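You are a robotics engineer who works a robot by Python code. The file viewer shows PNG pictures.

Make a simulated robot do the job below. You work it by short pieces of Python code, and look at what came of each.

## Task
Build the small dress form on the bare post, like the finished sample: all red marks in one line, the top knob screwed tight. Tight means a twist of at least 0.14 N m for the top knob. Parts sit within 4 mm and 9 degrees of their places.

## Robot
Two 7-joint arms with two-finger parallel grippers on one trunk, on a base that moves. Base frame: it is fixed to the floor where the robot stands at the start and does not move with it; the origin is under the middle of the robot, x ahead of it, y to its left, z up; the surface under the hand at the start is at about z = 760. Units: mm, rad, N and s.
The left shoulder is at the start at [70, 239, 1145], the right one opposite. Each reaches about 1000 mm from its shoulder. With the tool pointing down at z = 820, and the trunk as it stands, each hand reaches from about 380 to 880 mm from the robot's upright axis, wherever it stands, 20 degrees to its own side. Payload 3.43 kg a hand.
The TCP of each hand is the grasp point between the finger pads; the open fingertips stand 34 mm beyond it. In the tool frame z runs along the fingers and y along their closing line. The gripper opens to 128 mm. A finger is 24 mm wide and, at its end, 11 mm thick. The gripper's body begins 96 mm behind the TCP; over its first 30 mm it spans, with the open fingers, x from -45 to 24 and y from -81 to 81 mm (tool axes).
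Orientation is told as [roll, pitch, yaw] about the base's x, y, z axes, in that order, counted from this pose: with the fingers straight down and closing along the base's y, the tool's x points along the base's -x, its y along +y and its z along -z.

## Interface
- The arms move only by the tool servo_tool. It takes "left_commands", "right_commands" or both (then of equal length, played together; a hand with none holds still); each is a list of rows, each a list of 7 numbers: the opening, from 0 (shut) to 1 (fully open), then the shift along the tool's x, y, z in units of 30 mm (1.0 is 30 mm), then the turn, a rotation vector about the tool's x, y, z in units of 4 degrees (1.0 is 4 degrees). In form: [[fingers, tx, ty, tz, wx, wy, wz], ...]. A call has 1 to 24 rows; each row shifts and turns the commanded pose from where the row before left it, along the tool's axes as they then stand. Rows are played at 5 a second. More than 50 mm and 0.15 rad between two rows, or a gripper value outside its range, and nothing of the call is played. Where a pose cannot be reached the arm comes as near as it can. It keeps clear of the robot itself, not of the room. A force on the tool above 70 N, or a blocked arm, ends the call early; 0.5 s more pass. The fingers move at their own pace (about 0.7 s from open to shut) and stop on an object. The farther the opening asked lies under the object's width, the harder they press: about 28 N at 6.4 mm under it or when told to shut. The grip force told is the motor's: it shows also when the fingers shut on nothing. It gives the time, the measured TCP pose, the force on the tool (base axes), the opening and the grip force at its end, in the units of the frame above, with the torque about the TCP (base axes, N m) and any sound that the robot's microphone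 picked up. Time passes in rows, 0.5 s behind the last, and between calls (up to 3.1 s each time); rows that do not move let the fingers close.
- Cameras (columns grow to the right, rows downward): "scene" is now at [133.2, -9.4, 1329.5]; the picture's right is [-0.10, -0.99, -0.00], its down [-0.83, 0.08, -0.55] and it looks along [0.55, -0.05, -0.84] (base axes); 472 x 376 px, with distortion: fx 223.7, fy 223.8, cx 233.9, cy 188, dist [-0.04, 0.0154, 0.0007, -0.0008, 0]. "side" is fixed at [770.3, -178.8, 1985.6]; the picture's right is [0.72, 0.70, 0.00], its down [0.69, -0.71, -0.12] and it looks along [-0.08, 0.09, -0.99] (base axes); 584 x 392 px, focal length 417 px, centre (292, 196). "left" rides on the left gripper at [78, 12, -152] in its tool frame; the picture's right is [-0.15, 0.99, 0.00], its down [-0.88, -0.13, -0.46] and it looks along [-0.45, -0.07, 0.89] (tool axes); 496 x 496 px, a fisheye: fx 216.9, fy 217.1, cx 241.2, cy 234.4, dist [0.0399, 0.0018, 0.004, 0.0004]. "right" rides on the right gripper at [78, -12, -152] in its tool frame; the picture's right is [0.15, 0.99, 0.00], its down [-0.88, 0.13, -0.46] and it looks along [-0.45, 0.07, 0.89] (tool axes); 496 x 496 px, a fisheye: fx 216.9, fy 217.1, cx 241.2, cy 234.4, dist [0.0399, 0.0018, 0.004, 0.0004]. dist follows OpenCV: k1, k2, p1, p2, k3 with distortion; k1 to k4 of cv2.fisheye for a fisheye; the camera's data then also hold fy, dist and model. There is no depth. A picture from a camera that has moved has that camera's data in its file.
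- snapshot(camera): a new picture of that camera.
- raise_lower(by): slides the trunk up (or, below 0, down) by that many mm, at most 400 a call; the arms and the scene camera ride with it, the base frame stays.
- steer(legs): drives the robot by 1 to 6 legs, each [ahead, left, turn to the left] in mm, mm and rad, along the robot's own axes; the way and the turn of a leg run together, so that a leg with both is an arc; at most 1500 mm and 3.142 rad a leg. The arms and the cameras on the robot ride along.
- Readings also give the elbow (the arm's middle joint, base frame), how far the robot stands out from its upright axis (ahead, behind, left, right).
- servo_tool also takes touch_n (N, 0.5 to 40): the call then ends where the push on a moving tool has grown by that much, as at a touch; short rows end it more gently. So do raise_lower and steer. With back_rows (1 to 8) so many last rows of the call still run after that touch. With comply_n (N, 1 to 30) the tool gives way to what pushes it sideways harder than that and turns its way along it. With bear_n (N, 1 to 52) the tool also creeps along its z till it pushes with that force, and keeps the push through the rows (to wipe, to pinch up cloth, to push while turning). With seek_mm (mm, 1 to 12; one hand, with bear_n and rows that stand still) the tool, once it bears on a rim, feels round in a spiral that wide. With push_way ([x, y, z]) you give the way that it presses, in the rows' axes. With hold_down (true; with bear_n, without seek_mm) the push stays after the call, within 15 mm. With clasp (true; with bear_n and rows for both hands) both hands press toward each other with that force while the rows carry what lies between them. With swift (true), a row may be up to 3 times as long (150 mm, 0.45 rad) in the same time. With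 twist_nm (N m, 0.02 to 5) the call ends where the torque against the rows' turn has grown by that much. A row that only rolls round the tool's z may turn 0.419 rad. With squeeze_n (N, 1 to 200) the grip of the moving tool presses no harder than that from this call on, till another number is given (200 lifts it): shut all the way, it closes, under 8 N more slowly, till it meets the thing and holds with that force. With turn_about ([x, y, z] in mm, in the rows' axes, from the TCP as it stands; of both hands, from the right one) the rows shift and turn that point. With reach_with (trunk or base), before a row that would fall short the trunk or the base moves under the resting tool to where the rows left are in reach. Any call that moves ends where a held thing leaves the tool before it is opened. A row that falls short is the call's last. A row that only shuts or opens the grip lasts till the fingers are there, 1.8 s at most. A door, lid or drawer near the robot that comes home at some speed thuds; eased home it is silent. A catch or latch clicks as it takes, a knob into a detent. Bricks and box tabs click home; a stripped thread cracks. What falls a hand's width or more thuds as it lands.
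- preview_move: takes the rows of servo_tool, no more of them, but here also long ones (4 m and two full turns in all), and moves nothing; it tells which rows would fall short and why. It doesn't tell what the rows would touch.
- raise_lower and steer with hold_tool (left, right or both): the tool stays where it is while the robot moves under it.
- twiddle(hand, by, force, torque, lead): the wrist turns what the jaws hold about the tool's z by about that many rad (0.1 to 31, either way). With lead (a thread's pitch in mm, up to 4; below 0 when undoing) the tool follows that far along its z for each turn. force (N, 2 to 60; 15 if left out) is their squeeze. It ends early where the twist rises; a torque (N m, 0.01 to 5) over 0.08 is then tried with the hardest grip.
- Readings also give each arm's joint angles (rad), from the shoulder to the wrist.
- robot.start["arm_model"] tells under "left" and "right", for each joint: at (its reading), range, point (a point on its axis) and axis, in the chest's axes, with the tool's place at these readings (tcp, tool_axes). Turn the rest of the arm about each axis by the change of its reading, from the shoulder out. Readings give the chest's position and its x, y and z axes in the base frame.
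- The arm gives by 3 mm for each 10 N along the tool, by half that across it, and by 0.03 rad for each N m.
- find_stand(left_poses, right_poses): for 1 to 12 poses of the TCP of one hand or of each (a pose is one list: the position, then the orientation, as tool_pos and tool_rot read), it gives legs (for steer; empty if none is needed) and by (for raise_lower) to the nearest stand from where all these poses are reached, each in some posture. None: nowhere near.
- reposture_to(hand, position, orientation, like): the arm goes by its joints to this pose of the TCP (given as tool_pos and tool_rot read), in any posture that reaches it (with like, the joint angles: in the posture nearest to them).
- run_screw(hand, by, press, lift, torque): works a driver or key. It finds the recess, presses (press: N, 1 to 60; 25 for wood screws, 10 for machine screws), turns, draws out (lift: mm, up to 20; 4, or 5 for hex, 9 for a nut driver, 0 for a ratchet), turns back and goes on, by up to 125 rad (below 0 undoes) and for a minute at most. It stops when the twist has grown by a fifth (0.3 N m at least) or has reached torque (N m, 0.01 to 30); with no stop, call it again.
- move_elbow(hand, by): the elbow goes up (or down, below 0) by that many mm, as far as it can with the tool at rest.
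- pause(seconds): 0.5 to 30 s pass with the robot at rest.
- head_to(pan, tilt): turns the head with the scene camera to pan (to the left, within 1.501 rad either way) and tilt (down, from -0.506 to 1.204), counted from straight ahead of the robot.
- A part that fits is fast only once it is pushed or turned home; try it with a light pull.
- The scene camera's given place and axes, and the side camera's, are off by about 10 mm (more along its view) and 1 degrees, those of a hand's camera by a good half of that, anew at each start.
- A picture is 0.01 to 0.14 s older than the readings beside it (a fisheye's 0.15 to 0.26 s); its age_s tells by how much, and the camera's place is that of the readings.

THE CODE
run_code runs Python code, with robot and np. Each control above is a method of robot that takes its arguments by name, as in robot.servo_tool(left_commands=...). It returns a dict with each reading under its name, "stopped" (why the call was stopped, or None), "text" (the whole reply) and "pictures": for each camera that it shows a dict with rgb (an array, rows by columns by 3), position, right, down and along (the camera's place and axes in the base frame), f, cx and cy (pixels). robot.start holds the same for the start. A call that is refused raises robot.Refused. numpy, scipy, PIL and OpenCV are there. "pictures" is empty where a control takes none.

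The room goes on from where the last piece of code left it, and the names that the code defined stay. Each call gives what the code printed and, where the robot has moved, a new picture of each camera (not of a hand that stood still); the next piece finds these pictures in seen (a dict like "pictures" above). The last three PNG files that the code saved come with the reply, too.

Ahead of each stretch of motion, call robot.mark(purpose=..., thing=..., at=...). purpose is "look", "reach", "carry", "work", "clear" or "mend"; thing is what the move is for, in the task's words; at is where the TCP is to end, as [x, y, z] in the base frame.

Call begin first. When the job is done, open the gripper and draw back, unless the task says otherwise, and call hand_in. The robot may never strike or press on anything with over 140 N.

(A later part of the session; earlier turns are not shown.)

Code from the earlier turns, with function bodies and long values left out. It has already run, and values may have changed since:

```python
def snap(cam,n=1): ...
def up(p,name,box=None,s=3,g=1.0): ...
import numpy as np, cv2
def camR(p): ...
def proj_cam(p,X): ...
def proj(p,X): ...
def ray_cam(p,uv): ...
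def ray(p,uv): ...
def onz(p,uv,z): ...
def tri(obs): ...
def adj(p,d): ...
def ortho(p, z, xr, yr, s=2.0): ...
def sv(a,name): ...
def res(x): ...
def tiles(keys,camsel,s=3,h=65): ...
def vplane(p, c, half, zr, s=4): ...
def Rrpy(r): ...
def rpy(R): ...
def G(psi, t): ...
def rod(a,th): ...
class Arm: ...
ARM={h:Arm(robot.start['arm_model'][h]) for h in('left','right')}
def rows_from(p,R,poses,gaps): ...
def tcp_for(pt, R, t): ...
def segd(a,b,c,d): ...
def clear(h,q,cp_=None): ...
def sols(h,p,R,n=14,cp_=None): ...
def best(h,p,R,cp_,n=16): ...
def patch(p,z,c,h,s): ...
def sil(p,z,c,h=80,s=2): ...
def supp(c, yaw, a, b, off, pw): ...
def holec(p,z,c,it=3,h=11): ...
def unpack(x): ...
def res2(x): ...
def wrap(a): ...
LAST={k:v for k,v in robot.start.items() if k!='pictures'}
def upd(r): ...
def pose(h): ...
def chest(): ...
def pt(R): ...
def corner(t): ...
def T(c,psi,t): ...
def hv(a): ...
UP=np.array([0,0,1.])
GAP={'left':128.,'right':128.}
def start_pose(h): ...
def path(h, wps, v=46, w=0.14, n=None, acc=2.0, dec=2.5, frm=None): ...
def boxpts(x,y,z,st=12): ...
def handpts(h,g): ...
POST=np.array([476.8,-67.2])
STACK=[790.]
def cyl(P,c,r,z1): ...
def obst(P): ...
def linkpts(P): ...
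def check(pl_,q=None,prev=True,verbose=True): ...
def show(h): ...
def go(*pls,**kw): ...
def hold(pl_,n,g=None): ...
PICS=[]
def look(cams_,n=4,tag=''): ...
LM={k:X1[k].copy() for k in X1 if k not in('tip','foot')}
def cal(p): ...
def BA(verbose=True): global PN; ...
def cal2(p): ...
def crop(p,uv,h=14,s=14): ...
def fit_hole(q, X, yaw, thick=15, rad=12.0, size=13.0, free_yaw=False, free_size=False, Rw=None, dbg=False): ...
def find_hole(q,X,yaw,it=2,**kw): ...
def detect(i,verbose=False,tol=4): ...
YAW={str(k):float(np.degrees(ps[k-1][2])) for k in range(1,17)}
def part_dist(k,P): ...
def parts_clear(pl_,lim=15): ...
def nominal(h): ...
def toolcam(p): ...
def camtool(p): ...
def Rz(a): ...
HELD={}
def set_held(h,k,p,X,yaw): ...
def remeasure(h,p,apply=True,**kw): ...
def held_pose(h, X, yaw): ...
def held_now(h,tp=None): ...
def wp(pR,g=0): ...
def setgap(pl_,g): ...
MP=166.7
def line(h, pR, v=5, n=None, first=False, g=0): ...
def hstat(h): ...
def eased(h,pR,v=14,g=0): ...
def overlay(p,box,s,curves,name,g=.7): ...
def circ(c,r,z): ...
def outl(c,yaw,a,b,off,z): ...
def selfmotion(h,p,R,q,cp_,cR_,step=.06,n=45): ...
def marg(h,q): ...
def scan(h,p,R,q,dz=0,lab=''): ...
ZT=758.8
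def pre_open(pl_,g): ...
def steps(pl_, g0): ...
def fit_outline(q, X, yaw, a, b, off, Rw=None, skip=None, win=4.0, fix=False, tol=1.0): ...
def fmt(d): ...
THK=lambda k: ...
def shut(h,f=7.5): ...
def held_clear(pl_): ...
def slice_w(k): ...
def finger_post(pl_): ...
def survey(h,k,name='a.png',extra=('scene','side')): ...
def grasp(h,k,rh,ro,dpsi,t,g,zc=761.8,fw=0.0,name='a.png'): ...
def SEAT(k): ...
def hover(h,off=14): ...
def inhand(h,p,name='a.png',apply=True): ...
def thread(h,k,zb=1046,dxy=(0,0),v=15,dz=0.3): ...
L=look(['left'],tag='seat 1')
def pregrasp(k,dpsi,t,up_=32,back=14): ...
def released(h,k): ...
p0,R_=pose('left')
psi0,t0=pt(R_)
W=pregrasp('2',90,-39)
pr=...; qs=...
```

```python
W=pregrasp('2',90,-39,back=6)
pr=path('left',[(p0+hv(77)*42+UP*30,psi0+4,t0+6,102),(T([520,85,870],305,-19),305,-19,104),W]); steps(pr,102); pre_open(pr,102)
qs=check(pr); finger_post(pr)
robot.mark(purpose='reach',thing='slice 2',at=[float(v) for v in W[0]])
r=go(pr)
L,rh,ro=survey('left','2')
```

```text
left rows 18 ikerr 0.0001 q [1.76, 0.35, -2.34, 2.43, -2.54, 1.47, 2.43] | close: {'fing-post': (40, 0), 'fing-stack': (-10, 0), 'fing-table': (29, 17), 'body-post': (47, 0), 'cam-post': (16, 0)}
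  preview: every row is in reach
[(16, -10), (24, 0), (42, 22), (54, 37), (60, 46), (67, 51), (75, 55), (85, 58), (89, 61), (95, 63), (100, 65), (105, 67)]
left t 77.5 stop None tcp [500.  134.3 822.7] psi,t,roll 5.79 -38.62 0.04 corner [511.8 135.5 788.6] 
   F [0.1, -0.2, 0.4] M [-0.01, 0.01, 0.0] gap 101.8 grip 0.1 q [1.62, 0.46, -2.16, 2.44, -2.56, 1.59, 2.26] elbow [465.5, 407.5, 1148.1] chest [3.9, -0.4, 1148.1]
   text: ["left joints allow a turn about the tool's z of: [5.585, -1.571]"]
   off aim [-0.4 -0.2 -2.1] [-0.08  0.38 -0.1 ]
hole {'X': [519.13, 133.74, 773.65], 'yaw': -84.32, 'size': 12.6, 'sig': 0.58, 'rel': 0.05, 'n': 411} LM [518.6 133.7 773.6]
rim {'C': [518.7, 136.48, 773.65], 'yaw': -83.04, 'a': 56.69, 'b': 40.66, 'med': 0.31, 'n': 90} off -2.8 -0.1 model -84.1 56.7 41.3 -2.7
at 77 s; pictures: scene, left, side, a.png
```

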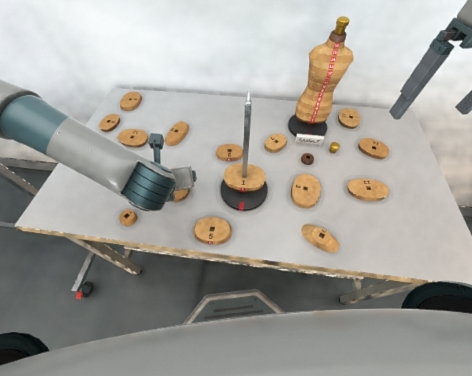

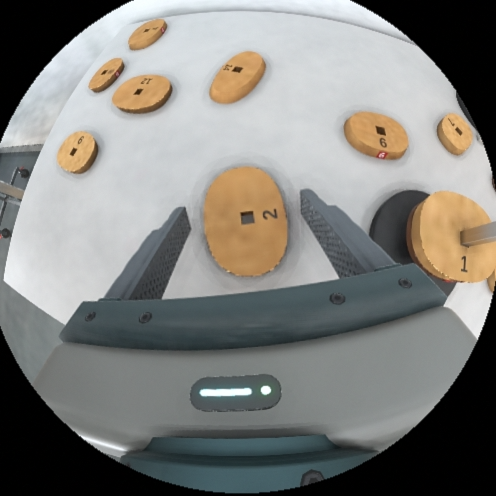

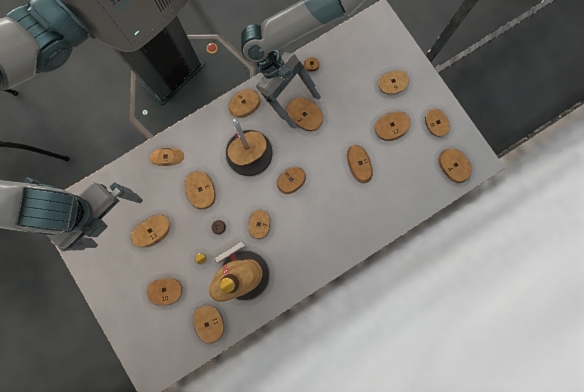

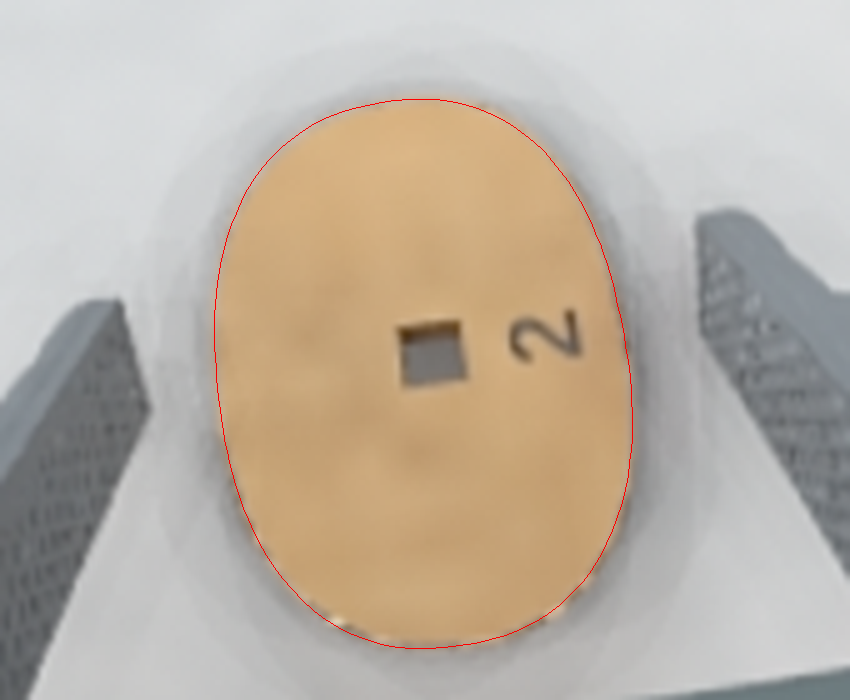

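```python
grasp('left','2',rh,ro,90,-39,102,zc=762.3,name='c.png')
def held_ok(h,k): return h in HELD and HELD[h]['k']==k and abs(LAST[h+'_finger_gap']-slice_w(k)[0])<6 and LAST[h+'_gripper_force']>3
def carry(h,k,wps,f=11,run=True,**kw):
    g=LAST[h+'_finger_gap']; GAP[h]=g; hov=hover(h)
    pc=path(h,[(p,a,b,g) for p,a,b in wps]+[wp(hov,g)],**dict(dict(v=44),**kw)); qs=check(pc,prev=False); held_clear(pc); parts_clear(pc); setgap(pc,0)
    pv=robot.preview_move(**{h+'_commands':pc['rows']})['text']; print('  preview:',pv,'| min |q6|',np.abs(np.array(qs)[:,5]).min().round(2))
    seat=held_pose(h,np.r_[POST,(SEAT(k) if k.isdigit() else SEAT(17))+HELD[h]['th']],MP)
    dn=dict(h=h,poses=[(hov[0]+(seat[0]-hov[0])*u,hov[1]) for u in np.linspace(0,1,12)],gaps=[g]*12,rows=[]); q2=check(dn,q=qs[-1],prev=False); print('  down: min |q6|',np.abs(np.array(q2)[:,5]).min().round(2))
    if not run or pv!='every row is in reach': return None
    robot.mark(purpose='carry',thing='slice '+k if k.isdigit() else 'brown '+k,at=[float(v) for v in seat[0]])
    r=go(pc,squeeze_n=f); hstat(h)
    L=look([h,'scene'],tag='hover '+k); d,ro=inhand(h,L[h]); up(L['scene'],'b.png',(170,30,310,150),5,.7); return d,ro
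if held_ok('left','2'):
    hov=hover('left'); p0,R_=pose('left'); psi0,t0=pt(R_)
    res_=carry('left','2',[(p0+np.array([6,0,55]),psi0-8,t0),(np.array([535,95,1030.]),305,t0),(hov[0]+np.array([22,80,12]),272,t0)])
```

```text
parts near: {'2': (np.float64(9.6), 2)}
left t 78.9 stop None tcp [507.2 135.6 795.3] psi,t,roll 7.12 -39.36 0.09 corner [519.4 137.1 761.4] 
   F [-0.6, 0.2, -0.1] M [-0.02, -0.02, 0.01] gap 101.8 grip 0.2 q [1.56, 0.45, -2.19, 2.39, -2.62, 1.6, 2.28] elbow [466.4, 400.6, 1125.0] chest [4.4, -2.8, 1148.9]
   text: ["left joints allow a turn about the tool's z of: [5.585, -1.396]"]
   off aim [ 0.6  0.7 -1. ] [-0.04 -0.37  0.17]
left t 81.0 stop None tcp [505.5 133.8 795.5] psi,t,roll 7.12 -39.19 0.09 corner [517.6 135.3 761.6] 
   F [0.2, 0.0, 1.6] M [0.1, -0.02, 0.01] gap 81.1 grip 6.9 q [1.56, 0.45, -2.18, 2.39, -2.62, 1.6, 2.28] elbow [466.4, 400.6, 1125.0] chest [4.2, -3.0, 1148.9]
   text: ["left joints allow a turn about the tool's z of: [5.585, -1.396]"]
hole {'X': [519.3, 132.94, 773.65], 'yaw': -83.38, 'size': 12.6, 'sig': 0.56, 'rel': 0.07, 'n': 541}
rim {'C': [518.95, 135.58, 773.65], 'yaw': -84.1, 'a': 56.56, 'b': 40.56, 'med': 0.29, 'n': 90} expected width 82.6
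left rows 16 ikerr 0.0001 q [2.12, 0.49, -1.82, 1.92, -0.73, 0.84, -0.62] | close: {'fing-table': (17, 0), 'fing-post': (36, 15)}
  held near: {'table': (14, 0), 'post': (13, 15)}
  parts near: {}
  preview: every row is in reach | min |q6| 0.34
left rows 0 ikerr 0.0 q [1.8, 0.4, -2.17, 1.98, -1.12, 0.39, -0.62] | close: {'fing-post': (30, 11), 'body-post': (47, 7), 'cam-post': (16, 10), 'fing-stack': (3, 11)}
  down: min |q6| 0.39
left t 84.6 stop None tcp [ 485.8  -52.7 1136.4] psi,t,roll 258.02 -39.53 0.09 corner [ 483.2  -64.8 1102.5] 
   F [0.4, 0.1, -0.1] M [0.03, -0.01, 0.01] gap 81.0 grip 10.7 q [2.06, 0.51, -1.73, 1.92, -0.81, 0.89, -0.54] elbow [417.4, 420.6, 1324.8] chest [4.4, -2.9, 1148.6]
   text: ["left joints allow a turn about the tool's z of: [2.793, -4.538]"]
   off aim [0. 1. 1.] [-0.28  0.15  0.03]
   hole-post [-0.   0.9] bottom z 1099.5 yaw 166.7 lean [0.09 0.3 ]
  in hand: shift [ 0.18 -0.35  0.  ] yaw 0.33 da,db -0.24 0.05 med 0.26
at 85 s; pictures: scene, left, side, c.png, a.png, b.png
```

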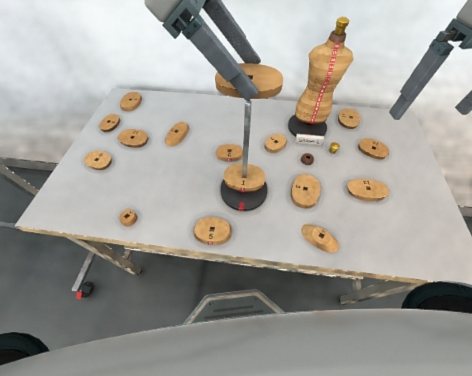

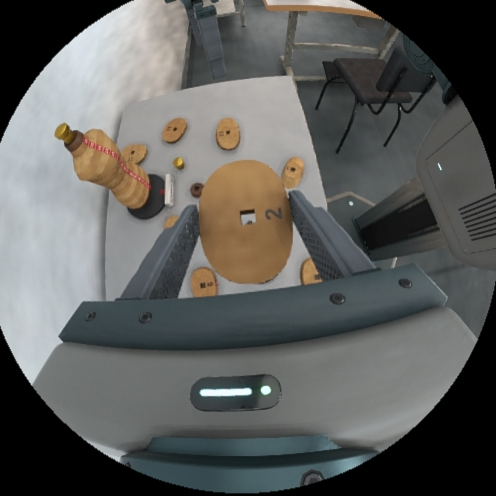

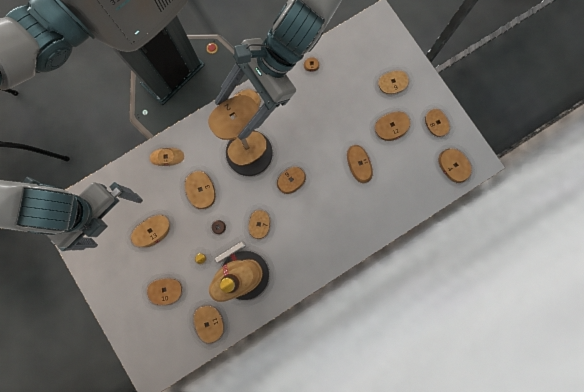

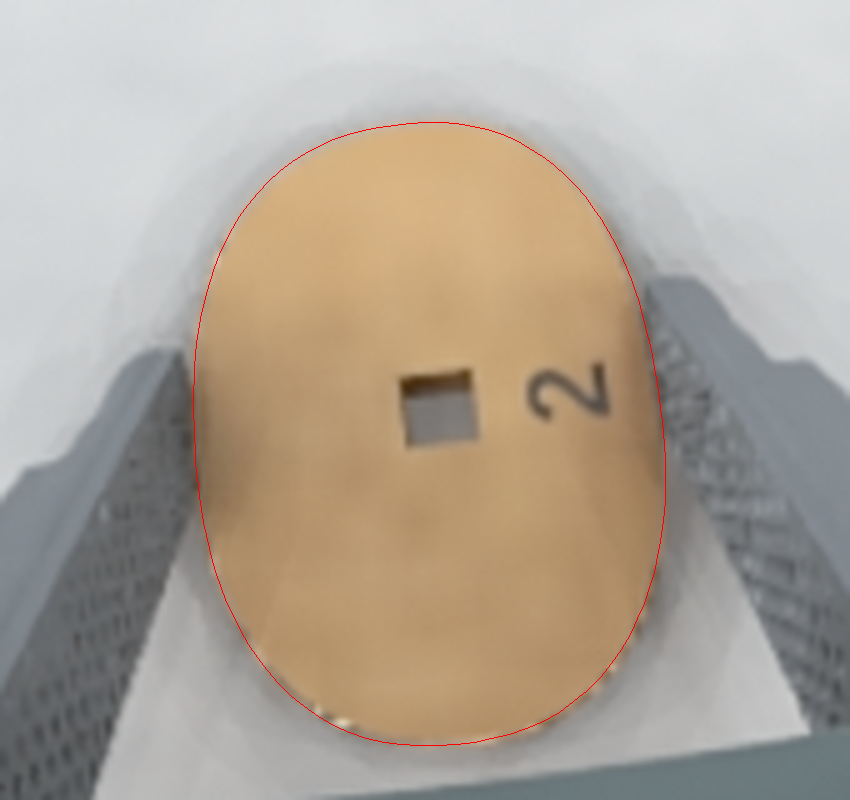

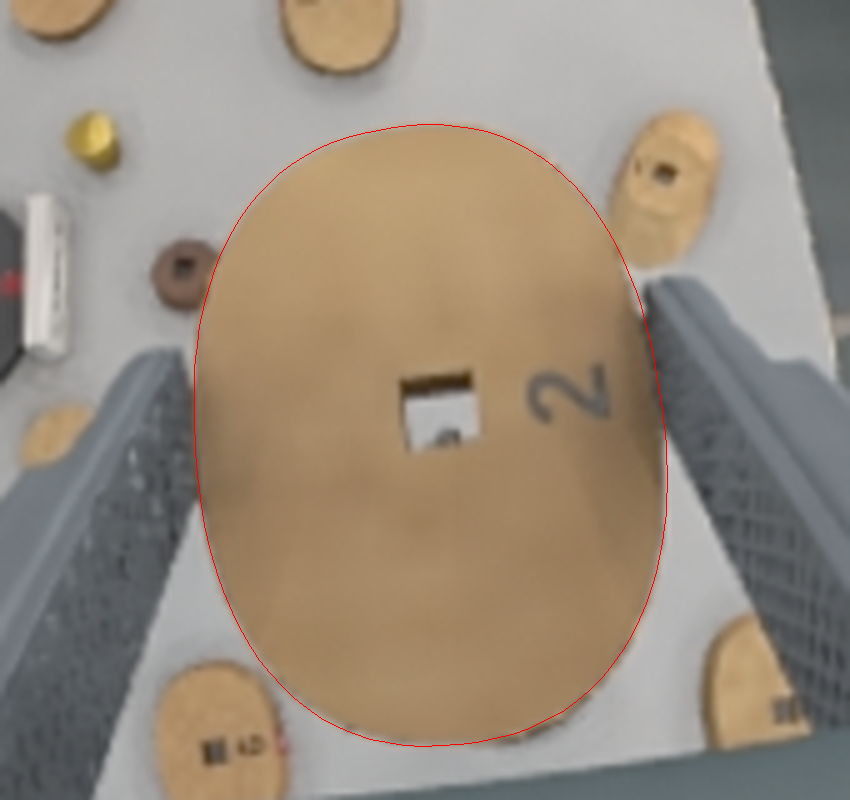

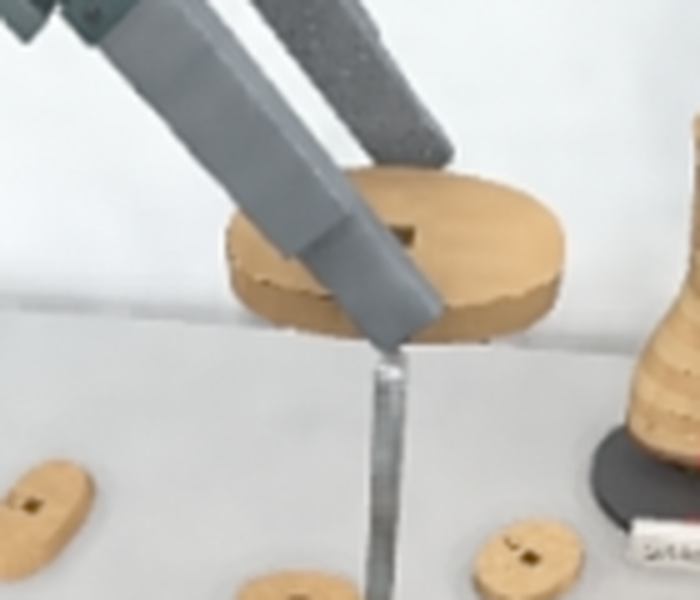

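```python
ok=thread('left','2',dxy=(.3,.2),dz=.8)
for dz in(0,50,100,150):
    psi=YAW['3']+90; scan('right',T([*LM['3'][:2],762],psi,36),G(psi,36),[1.2,.5,-2.2,2.3,.3,-1.8,2.5],dz,f'3 A- dz{dz}')
    scan('right',T([*POST,850],MP+90,36),G(MP+90,36),[1,.8,-1.2,2.3,1.2,-1.2,0],dz,f'  seat')
    scan('right',T([*POST,1100],MP+90,36),G(MP+90,36),[2.2,.8,-1.8,2.2,2.1,-.9,-.1],dz,f'  top')
    psi=YAW['4']+90; scan('left',T([*LM['4'][:2],762],psi,-40),G(psi,-40),[1.1,.5,-1.1,.8,-2.1,.7,0],dz,f'  4 B+')
```

```text
left t 87.3 stop None tcp [ 486.6  -52.6 1082.5] psi,t,roll 257.97 -39.02 -0.27 corner [ 484.2  -64.4 1048.5] 
   F [-0.5, 0.7, -0.1] M [0.01, 0.04, -0.04] gap 81.0 grip 10.6 q [2.0, 0.5, -1.78, 1.98, -0.91, 0.81, -0.52] elbow [430.7, 417.2, 1306.3] chest [4.4, -2.8, 1148.6]
   text: ["left joints allow a turn about the tool's z of: [2.793, -4.712]"]
   off aim [ 0.5  0.9 -0.4] [ 0.13 -0.37 -0.02]
   hole-post [1.  1.2] bottom z 1045.5 yaw 166.7 lean [-0.37 -0.13]
left t 91.1 stop None tcp [485.9 -54.5 869.8] psi,t,roll 257.91 -39.13 0.22 corner [483.2 -66.4 835.9] 
   F [0.4, -0.1, 2.6] M [-0.1, -0.1, 0.0] gap 81.0 grip 10.8 q [1.7, 0.45, -2.01, 1.99, -1.3, 0.53, -0.49] elbow [466.1, 399.8, 1188.5] chest [4.6, -2.8, 1148.6]
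   text: ["left joints allow a turn about the tool's z of: [2.443, -5.061]"]
   off aim [-0.2 -1.   1.5] [ 0.12  0.14 -0.08]
   hole-post [ 0.1 -0.7] bottom z 832.9 yaw 166.6 lean [ 0.14 -0.12]
3 A- dz0 best m -0.02 [1.79, 0.39, -2.57, 2.53, 0.62, -1.51, 2.82] elbow dz 60 ok range None
  seat best m 0.22 [1.84, 0.75, -2.16, 2.29, 1.24, -0.52, 0.32] elbow dz 72 ok range (np.float64(-341.0), np.float64(163.0))
  top best m 0.32 [2.52, 0.69, -2.24, 2.19, 2.36, -0.63, -0.31] elbow dz 270 ok range (np.float64(-107.0), np.float64(330.0))
  4 B+ best m 0.61 [1.26, 0.44, -1.3, 0.64, -1.85, 0.73, 0.0] elbow dz -114 ok range (np.float64(-182.0), np.float64(-28.0))
3 A- dz50 best m 0.07 [1.58, 0.48, -2.47, 2.44, 0.52, -1.6, 2.7] elbow dz -20 ok range (np.float64(-251.0), np.float64(-12.0))
  seat best m 0.26 [1.65, 0.76, -2.08, 2.25, 1.12, -0.57, 0.32] elbow dz 12 ok range (np.float64(-375.0), np.float64(117.0))
  top best m 0.26 [2.44, 0.69, -2.28, 2.25, 2.2, -0.53, -0.22] elbow dz 251 ok range (np.float64(-157.0), np.float64(309.0))
  4 B+ best m 0.42 [1.17, 0.34, -1.05, 0.46, -1.95, 0.7, -0.18] elbow dz -146 ok range (np.float64(-176.0), np.float64(-83.0))
3 A- dz100 best m 0.17 [1.41, 0.54, -2.39, 2.34, 0.41, -1.62, 2.6] elbow dz -85 ok range (np.float64(-402.0), np.float64(-56.0))
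  seat best m 0.32 [1.47, 0.77, -2.0, 2.2, 1.03, -0.6, 0.28] elbow dz -46 ok range (np.float64(-402.0), np.float64(72.0))
  top best m 0.22 [2.35, 0.67, -2.33, 2.29, 1.99, -0.43, -0.1] elbow dz 232 ok range (np.float64(-205.0), np.float64(279.0))
  4 B+ out of reach
3 A- dz150 best m 0.29 [1.2, 0.61, -2.25, 2.23, 0.29, -1.62, 2.45] elbow dz -150 ok range (np.float64(-404.0), np.float64(-98.0))
  seat best m 0.39 [1.32, 0.77, -1.95, 2.12, 0.96, -0.6, 0.23] elbow dz -92 ok range (np.float64(-417.0), np.float64(27.0))
  top best m 0.20 [2.24, 0.66, -2.35, 2.31, 1.71, -0.38, 0.09] elbow dz 202 ok range (np.float64(-257.0), np.float64(246.0))
  4 B+ out of reach
at 91 s; pictures: scene, left, side
```

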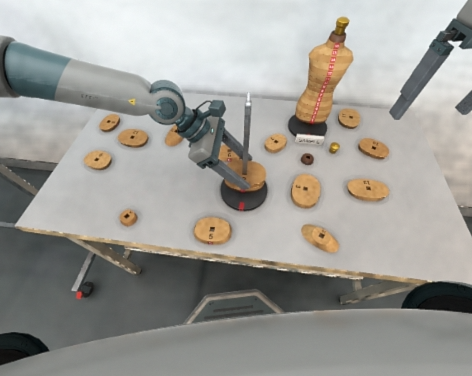

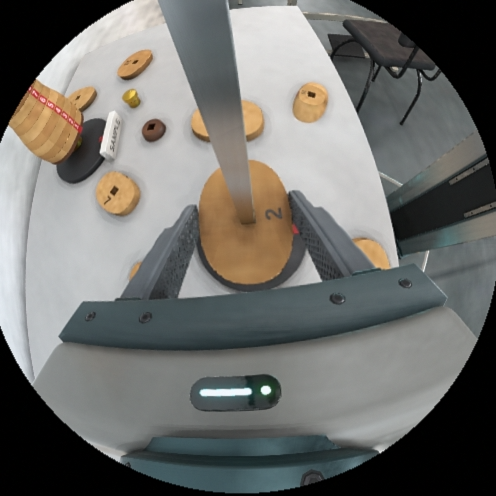

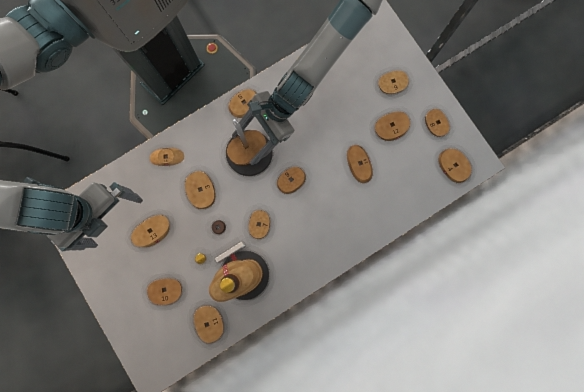

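```python
def SEAT(k): return 817.0+15.15*(int(k)-1)
released('left','2'); GAP['left']=102
p0,R_=pose('left'); psi0,t0=pt(R_); W=pregrasp('4',90,-40)
pr=path('left',[(p0+hv(77)*45+UP*25,psi0+2,t0+2,102),(T([720,185,880],305,-34),305,-34,102),W]); steps(pr,102); pre_open(pr,102)
qs=check(pr); finger_post(pr); parts_clear(pr); print(np.abs(np.array(qs)[:,5]).min())
if np.abs(np.array(qs)[:,5]).min()>.25:
    robot.mark(purpose='reach',thing='slice 4',at=[float(v) for v in W[0]])
    r=go(pr)
    L,rh,ro=survey('left','4')
```

```text
left rows 17 ikerr 0.0001 q [1.57, 0.48, -2.18, 0.82, -1.22, 0.45, 0.12] | close: {'fing-post': (40, 0), 'fing-stack': (-10, 0), 'body-post': (46, 0), 'cam-post': (15, 0), 'fing-table': (29, 16)}
  preview: every row is in reach
[(15, -10), (28, -2), (46, 17), (66, 37), (92, 57), (122, 83), (158, 116), (198, 154), (240, 196), (282, 241), (320, 282), (356, 320)]
  parts near: {}
0.44963499907257276
left t 95.3 stop None tcp [922.5 341.4 821.9] psi,t,roll 349.65 -39.94 0.0 corner [934.9 339.1 788.1] 
   F [0.0, 0.1, -1.0] M [-0.01, 0.05, -0.01] gap 101.8 grip 0.0 q [1.58, 0.5, -2.18, 0.85, -1.25, 0.44, 0.15] elbow [459.0, 417.4, 1135.8] chest [3.8, -0.4, 1149.2]
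   text: ["left joints allow a turn about the tool's z of: [3.142, -3.142]"]
   off aim [ 0.2  1.6 -2.7] [0.01 0.06 0.02]
hole {'X': [949.37, 332.91, 773.61], 'yaw': -100.77, 'size': 12.6, 'sig': 0.61, 'rel': 0.05, 'n': 395} LM [948.2 333.2 773.6]
rim {'C': [949.83, 334.37, 773.61], 'yaw': -100.48, 'a': 50.56, 'b': 37.29, 'med': 0.19, 'n': 88} off -1.5 0.2 model -100.4 50.5 37.4 -0.2
at 95 s; pictures: scene, left, side, a.png
```

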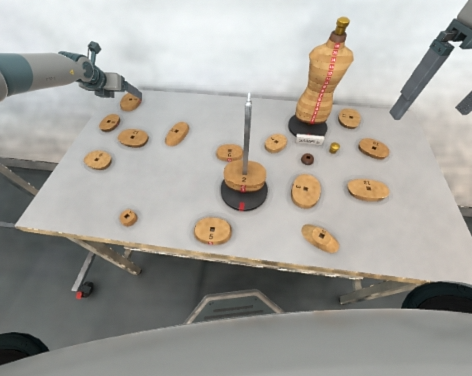

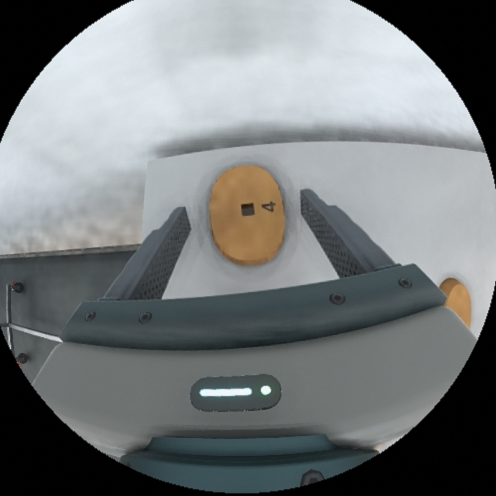

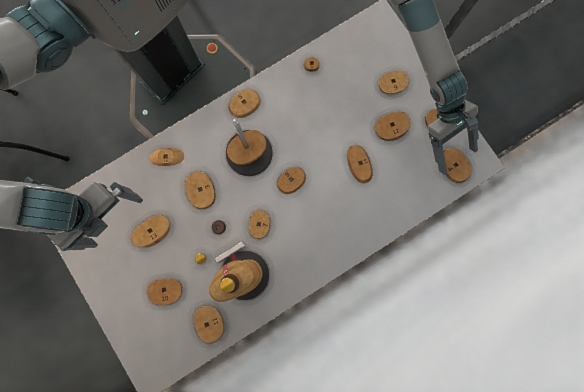

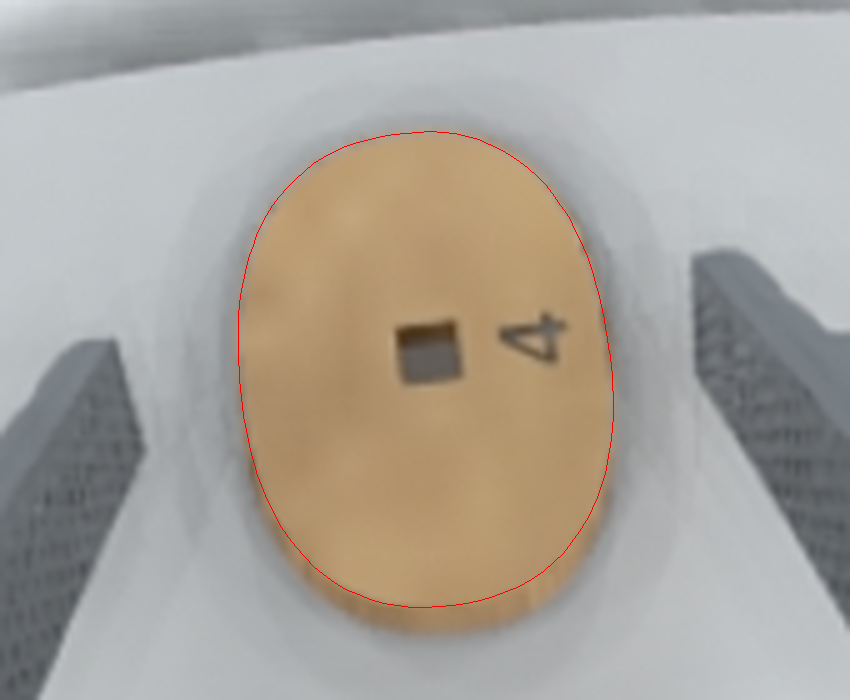

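```python
grasp('left','4',rh,ro,90,-40,102,zc=762.3,name='c.png')
if held_ok('left','4'):
    robot.mark(purpose='carry',thing='slice 4',at=[float(v) for v in pose('left')[0]+UP*130])
    r=upd(robot.raise_lower(by=130)); show('left'); show('right')
    L=look(['left'],tag='lift 4'); d,ro=inhand('left',L['left'])
```

```text
parts near: {'4': (np.float64(11.1), 2)}
left t 97.4 stop None tcp [935.1 337.4 796.7] psi,t,roll 349.59 -40.05 -0.13 corner [947.6 335.2 763. ] 
   F [-0.2, -0.1, -0.8] M [0.02, -0.02, 0.02] gap 101.8 grip 0.1 q [1.49, 0.44, -2.09, 0.69, -1.19, 0.47, 0.02] elbow [469.2, 396.2, 1102.4] chest [3.9, -0.5, 1149.2]
   text: ["left joints allow a turn about the tool's z of: [2.967, -3.316]"]
   off aim [-1.6  0.2  0.6] [ 0.12 -0.07  0.07]
left t 99.6 stop None tcp [935.2 337.1 796.7] psi,t,roll 349.57 -40.05 -0.18 corner [947.7 334.9 763. ] 
   F [-0.5, 0.3, 1.7] M [0.07, -0.01, -0.02] gap 77.9 grip 7.3 q [1.49, 0.44, -2.09, 0.69, -1.19, 0.47, 0.02] elbow [467.3, 397.7, 1100.5] chest [3.8, -0.6, 1149.2]
   text: ["left joints allow a turn about the tool's z of: [2.967, -3.316]"]
hole {'X': [950.43, 332.14, 773.61], 'yaw': -100.99, 'size': 12.6, 'sig': 0.58, 'rel': 0.06, 'n': 529}
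rim {'C': [950.53, 333.38, 773.61], 'yaw': -100.91, 'a': 51.08, 'b': 37.16, 'med': 0.33, 'n': 90} expected width 79.5
left t 101.9 stop None tcp [935.3 335.5 924.9] psi,t,roll 349.63 -39.82 -0.18 corner [947.7 333.3 891.1] 
   F [-0.1, -0.2, -0.4] M [0.02, 0.02, 0.0] gap 77.9 grip 7.1 q [1.5, 0.44, -2.11, 0.7, -1.18, 0.46, 0.02] elbow [469.4, 395.8, 1232.4] chest [4.9, -1.0, 1276.7]
right t 101.9 stop None tcp [ 440.6 -412.4 1208.1] psi,t,roll 180.17 -0.17 0.11 corner [ 440.9 -412.3 1174.1] 
   F [-0.5, 0.6, -0.5] M [0.03, -0.01, -0.03] gap 127.8 grip 0.1 q [-0.21, 2.18, 0.3, 2.12, 2.11, -1.31, 0.64] elbow [154.0, -589.4, 1517.5] chest [4.9, -1.0, 1276.7]
  in hand: shift [-0.11 -1.74 -0.  ] yaw -0.54 da,db 1.76 0.2 med 0.25
at 102 s; pictures: scene, right, left, side, c.png, a.png
```

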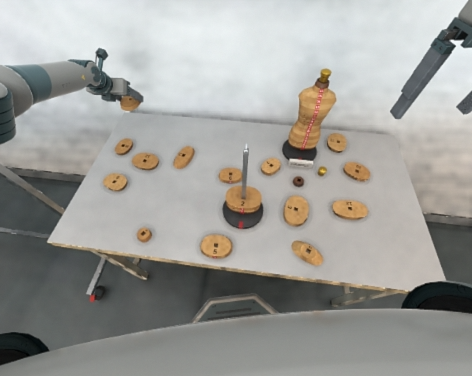

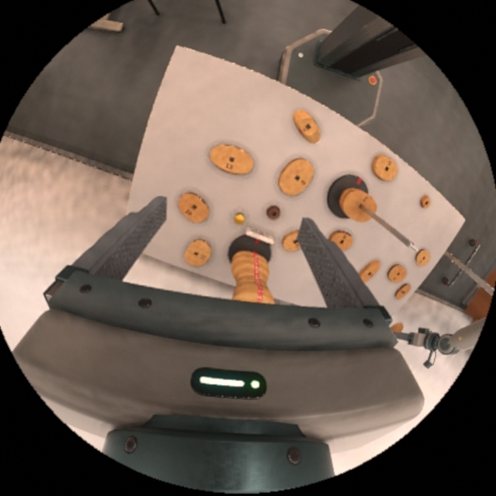

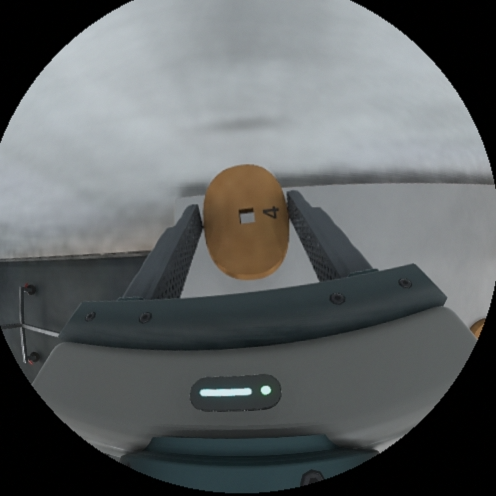

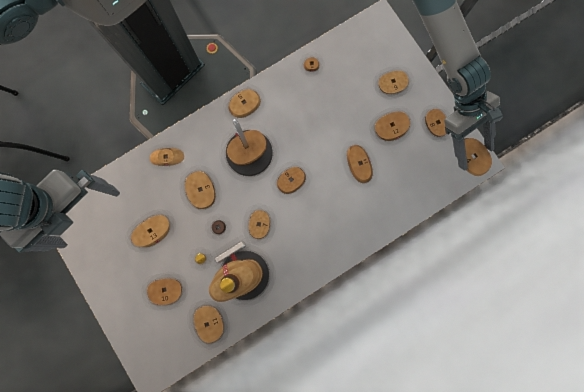

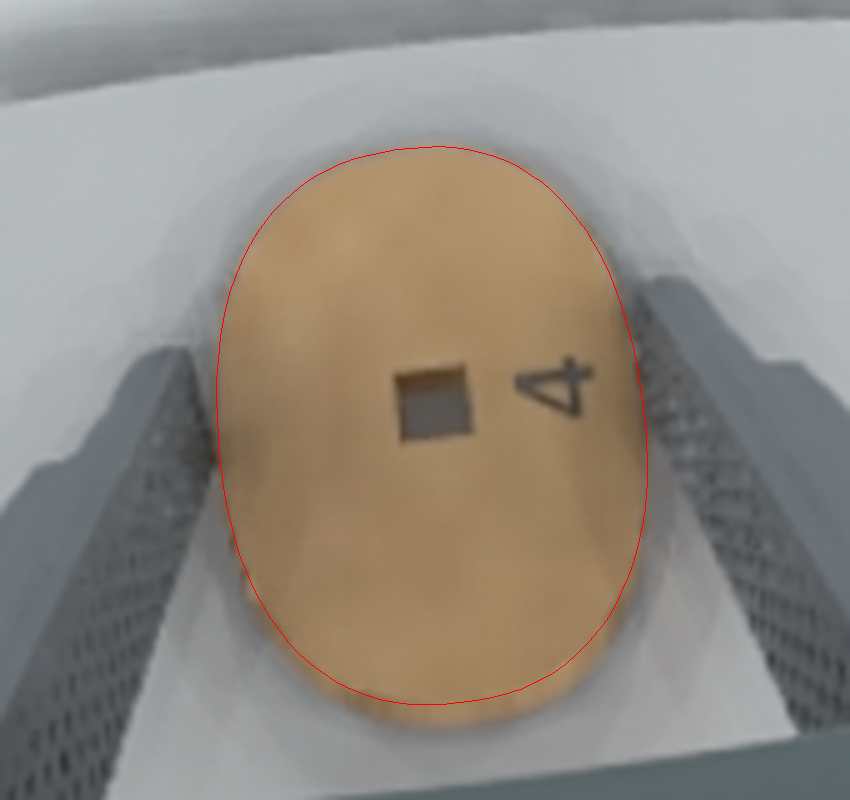

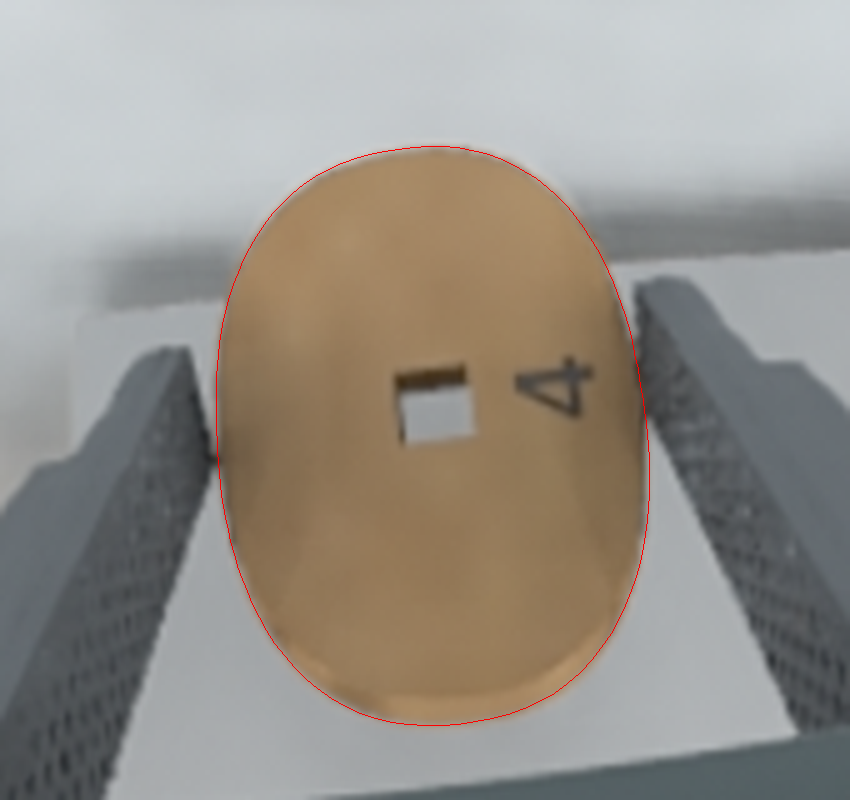

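```python
W=pregrasp('3',90,36,back=6)
pr=path('right',[(np.array([470,-340,1000.]),172,12,110),W]); steps(pr,128)
qs=check(pr); parts_clear(pr); print(np.round(qs,2))
q3=scan('right',W[0],G(W[1],W[2]),[1.2,.5,-2.2,2.3,.3,-1.8,2.5],0,'pre')
cp_,cR_=chest()
for q in selfmotion('right',W[0],G(W[1],W[2]),q3,cp_,cR_,n=70)[::7]: print(np.round(q,2),round(marg('right',q),2),ARM['right'].fk(q,cp_,cR_)[2][3].round())
```

```text
right rows 12 ikerr 0.4856 q [-1.13, 2.55, 0.27, 2.45, 0.41, -0.92, 2.68] | close: {'fing-table': (29, 11), 'fing-stack': (45, 11), 'body-stack': (59, 11)}
  preview: right hand would fall short: row 9, 10, 11, 12 (row 9: joint 1, 2 at its end (1 is at the shoulder); short by 21.0 mm and 0.052 rad; another posture of the arm reaches the last pose; with reach_with the robot looks for a place from which the rows are in reach)
  parts near: {}
[[-0.26  2.18  0.31  2.12  2.08 -1.26  0.65]
 [-0.34  2.2   0.3   2.16  2.01 -1.15  0.73]
 [-0.43  2.22  0.29  2.21  1.9  -1.02  0.84]
 [-0.53  2.26  0.28  2.26  1.75 -0.89  1.01]
 [-0.64  2.31  0.27  2.31  1.54 -0.78  1.25]
 [-0.77  2.35  0.29  2.35  1.25 -0.73  1.57]
 [-0.94  2.36  0.37  2.38  0.97 -0.82  1.88]
 [-1.13  2.39  0.46  2.42  0.73 -0.97  2.16]
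 [-1.13  2.55  0.31  2.43  0.51 -0.92  2.5 ]
 [-1.13  2.55  0.29  2.44  0.44 -0.91  2.61]
 [-1.13  2.55  0.28  2.45  0.42 -0.92  2.66]
 [-1.13  2.55  0.27  2.45  0.41 -0.92  2.68]]
pre best m 0.16 [1.4, 0.54, -2.39, 2.36, 0.4, -1.64, 2.61] elbow dz -88 ok range (np.float64(-401.0), np.float64(-59.0))
[ 0.87 -1.11 -4.58  2.36 -0.17 -0.99  5.08] -2.08 [ 236.  129. 1130.]
[ 1.1  -1.07 -4.28  2.36 -0.1  -0.97  4.91] -1.91 [ 270.  123. 1161.]
[ 1.32 -1.   -4.    2.36 -0.01 -0.96  4.72] -1.72 [ 309.  109. 1194.]
[ 1.5  -0.89 -3.74  2.36  0.09 -0.97  4.49] -1.48 [ 353.   81. 1229.]
[ 1.62 -0.73 -3.52  2.36  0.2  -1.    4.22] -1.22 [ 400.   36. 1263.]
[ 1.69 -0.53 -3.33  2.36  0.31 -1.06  3.94] -0.93 [ 445.  -28. 1290.]
[ 1.72 -0.31 -3.16  2.36  0.39 -1.16  3.65] -0.65 [ 480. -110. 1304.]
[ 1.7  -0.07 -2.99  2.36  0.45 -1.27  3.37] -0.42 [ 498. -202. 1300.]
[ 1.64  0.16 -2.81  2.36  0.46 -1.4   3.11] -0.25 [ 497. -295. 1277.]
[ 1.54  0.37 -2.62  2.36  0.45 -1.53  2.85] -0.05 [ 475. -378. 1238.]
[ 1.4   0.54 -2.39  2.36  0.4  -1.64  2.61] 0.16 [ 439. -442. 1189.]
[ 1.22  0.67 -2.14  2.36  0.34 -1.73  2.38] 0.16 [ 395. -485. 1138.]
[ 1.    0.75 -1.88  2.36  0.26 -1.79  2.17] 0.16 [ 348. -508. 1089.]
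[ 0.78  0.78 -1.6   2.36  0.18 -1.83  1.97] 0.16 [ 301. -516. 1043.]
[ 0.55  0.76 -1.33  2.36  0.1  -1.86  1.76] 0.14 [ 252. -511.  998.]
[ 0.34  0.7  -1.06  2.36 -0.   -1.87  1.54] 0.13 [ 202. -492.  956.]
[ 0.16  0.59 -0.81  2.36 -0.11 -1.86  1.31] 0.15 [ 150. -456.  915.]
[ 0.    0.43 -0.59  2.36 -0.21 -1.82  1.05] 0.16 [  99. -401.  880.]
[-0.11  0.23 -0.39  2.36 -0.31 -1.75  0.78] 0.16 [  56. -326.  857.]
[-0.18  0.01 -0.21  2.36 -0.39 -1.65  0.51] 0.16 [  27. -237.  850.]
[-0.21 -0.23 -0.04  2.36 -0.45 -1.53  0.25] 0.16 [  17. -141.  862.]
at 102 s; pictures: scene, side
```

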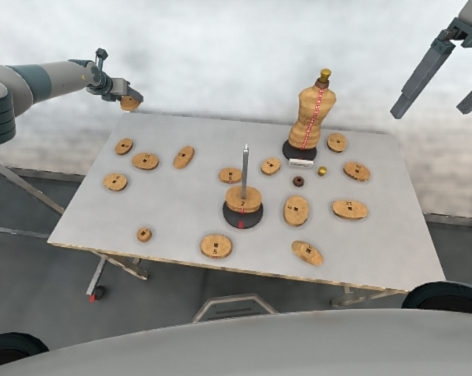

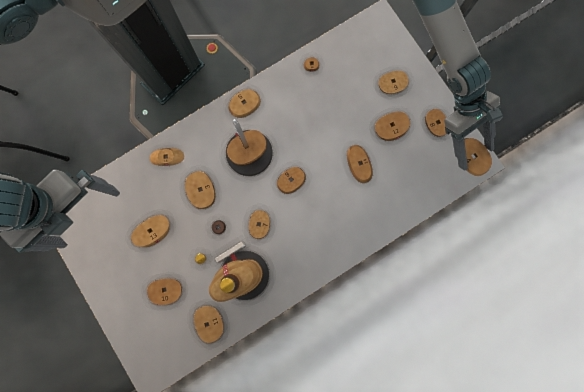

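```python
def jcheck(h,q1,g,q0=None,n=21,pr_=True):
    A=ARM[h]; cp_,cR_=chest(); q0=np.array(LAST[h+'_joint angles'] if q0 is None else q0); best={}; out=[]
    for i,u in enumerate(np.linspace(0,1,n)):
        q=q0+(np.array(q1)-q0)*u; p,R,P,_=A.fk(q,cp_,cR_); out.append(np.r_[p,P[3],np.degrees(np.arccos(-R[2,2]))].round().astype(int).tolist())
        for k,X,r in [(k,p+v@R.T,0) for k,v in handpts(h,g).items()]+[('arm',x,r) for x,r in linkpts(P)]:
            for n_,d in obst(X).items():
                if d-r<best.get((k,n_),(90,0))[0]: best[(k,n_)]=(round(d-r),i)
    print({a+'-'+b:v for (a,b),v in best.items()})
    if pr_:
        for o in out[::2]: print('  ',o)
qt,e=ARM['right'].ik(W[0],G(W[1],W[2]),[0.8,0.78,-1.62,2.36,0.18,-1.83,1.97],cp_,cR_); print(qt.round(2),e,W)
jcheck('right',qt,128)
```

```text
[ 0.79  0.78 -1.62  2.36  0.19 -1.83  1.98] 3.159098569823983e-08 (array([ 440.3803217 , -239.26209758,  825.36000084]), 154.3026426408648, 36, 103)
{'fing-table': (3, 17), 'fing-stack': (33, 20), 'body-stack': (59, 20), 'fing-post': (82, 20), 'body-post': (85, 20)}
   [436, -412, 1210, 155, -585, 1517, 0]
   [414, -481, 1159, 125, -620, 1469, 4]
   [389, -526, 1099, 105, -646, 1412, 7]
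   [368, -546, 1034, 96, -662, 1351, 10]
   [355, -543, 971, 98, -668, 1288, 12]
   [353, -521, 914, 113, -664, 1227, 15]
   [361, -483, 867, 138, -650, 1172, 16]
   [378, -433, 834, 171, -628, 1124, 19]
   [399, -373, 816, 212, -597, 1086, 22]
   [422, -308, 813, 257, -559, 1060, 28]
   [440, -239, 825, 304, -516, 1045, 36]
at 102 s; pictures: none, as the robot has not moved
```

```python
pi_,Ri=np.array([465,-275,915.]),G(158,28)
qt,e=ARM['right'].ik(pi_,Ri,[0.9,0.82,-1.68,2.36,0.3,-1.8,1.97],cp_,cR_); print(qt.round(2),e,marg('right',qt))
jcheck('right',qt,128)
```

```text
[ 1.06  0.95 -1.54  2.46  0.62 -1.71  1.86] 8.082580419115171e-07 0.055681627630909336
{}
   [436, -412, 1210, 155, -585, 1517, 0]
   [413, -468, 1173, 121, -616, 1477, 2]
   [391, -504, 1127, 97, -641, 1428, 4]
   [375, -519, 1076, 86, -657, 1374, 5]
   [368, -514, 1026, 89, -666, 1320, 5]
   [371, -494, 981, 104, -667, 1268, 6]
   [382, -461, 945, 132, -661, 1221, 8]
   [400, -420, 920, 169, -647, 1184, 10]
   [422, -373, 907, 214, -626, 1157, 15]
   [444, -324, 906, 262, -599, 1143, 21]
   [465, -275, 915, 313, -567, 1142, 28]
at 102 s; pictures: none, as the robot has not moved
```

```python
pi_,Ri=np.array([475,-280,895.]),G(158,26)
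qt,e=ARM['right'].ik(pi_,Ri,[0.95,0.88,-1.58,2.4,0.5,-1.75,1.9],cp_,cR_); print(qt.round(2),e,marg('right',qt)); jcheck('right',qt,128,pr_=False)
robot.mark(purpose='reach',thing='slice 3',at=[float(v) for v in W[0]])
r=upd(robot.reposture_to(hand='right',position=[float(v) for v in pi_],orientation=[float(v) for v in rpy(Ri)],like=[float(v) for v in qt])); show('right')
L=look(['right','scene','side'],tag='above 3'); n=len(PICS)
for i in range(n-3,n): detect(i,True,tol=7)
up(L['right'],'a.png',(60,40,440,320),3)
```

```text
[ 1.02  0.96 -1.52  2.39  0.63 -1.64  1.81] 7.936002311400806e-05 0.12345283369325788
{'fing-table': (89, 18), 'fing-stack': (87, 20)}
right t 106.7 stop None tcp [ 474.8 -279.7  895.2] psi,t,roll 157.91 25.9 0.05 corner [ 478.6 -281.2  859.4] 
   F [0.4, 0.0, -0.2] M [-0.02, 0.0, 0.02] gap 127.8 grip 0.0 q [1.01, 0.96, -1.51, 2.4, 0.62, -1.66, 1.82] elbow [303.9, -569.5, 1132.8] chest [5.0, -0.5, 1276.9]
49 right above 3 ['11', '13', '14', '3', '6']
50 scene above 3 ['11', '12', '13', '14', '15', '16', '3', '5', '6', '7', '8', '9']
51 side above 3 ['10', '11', '12', '13', '14', '16', '3', '5', '6', '8', '9']
at 107 s; pictures: scene, right, side, a.png
```

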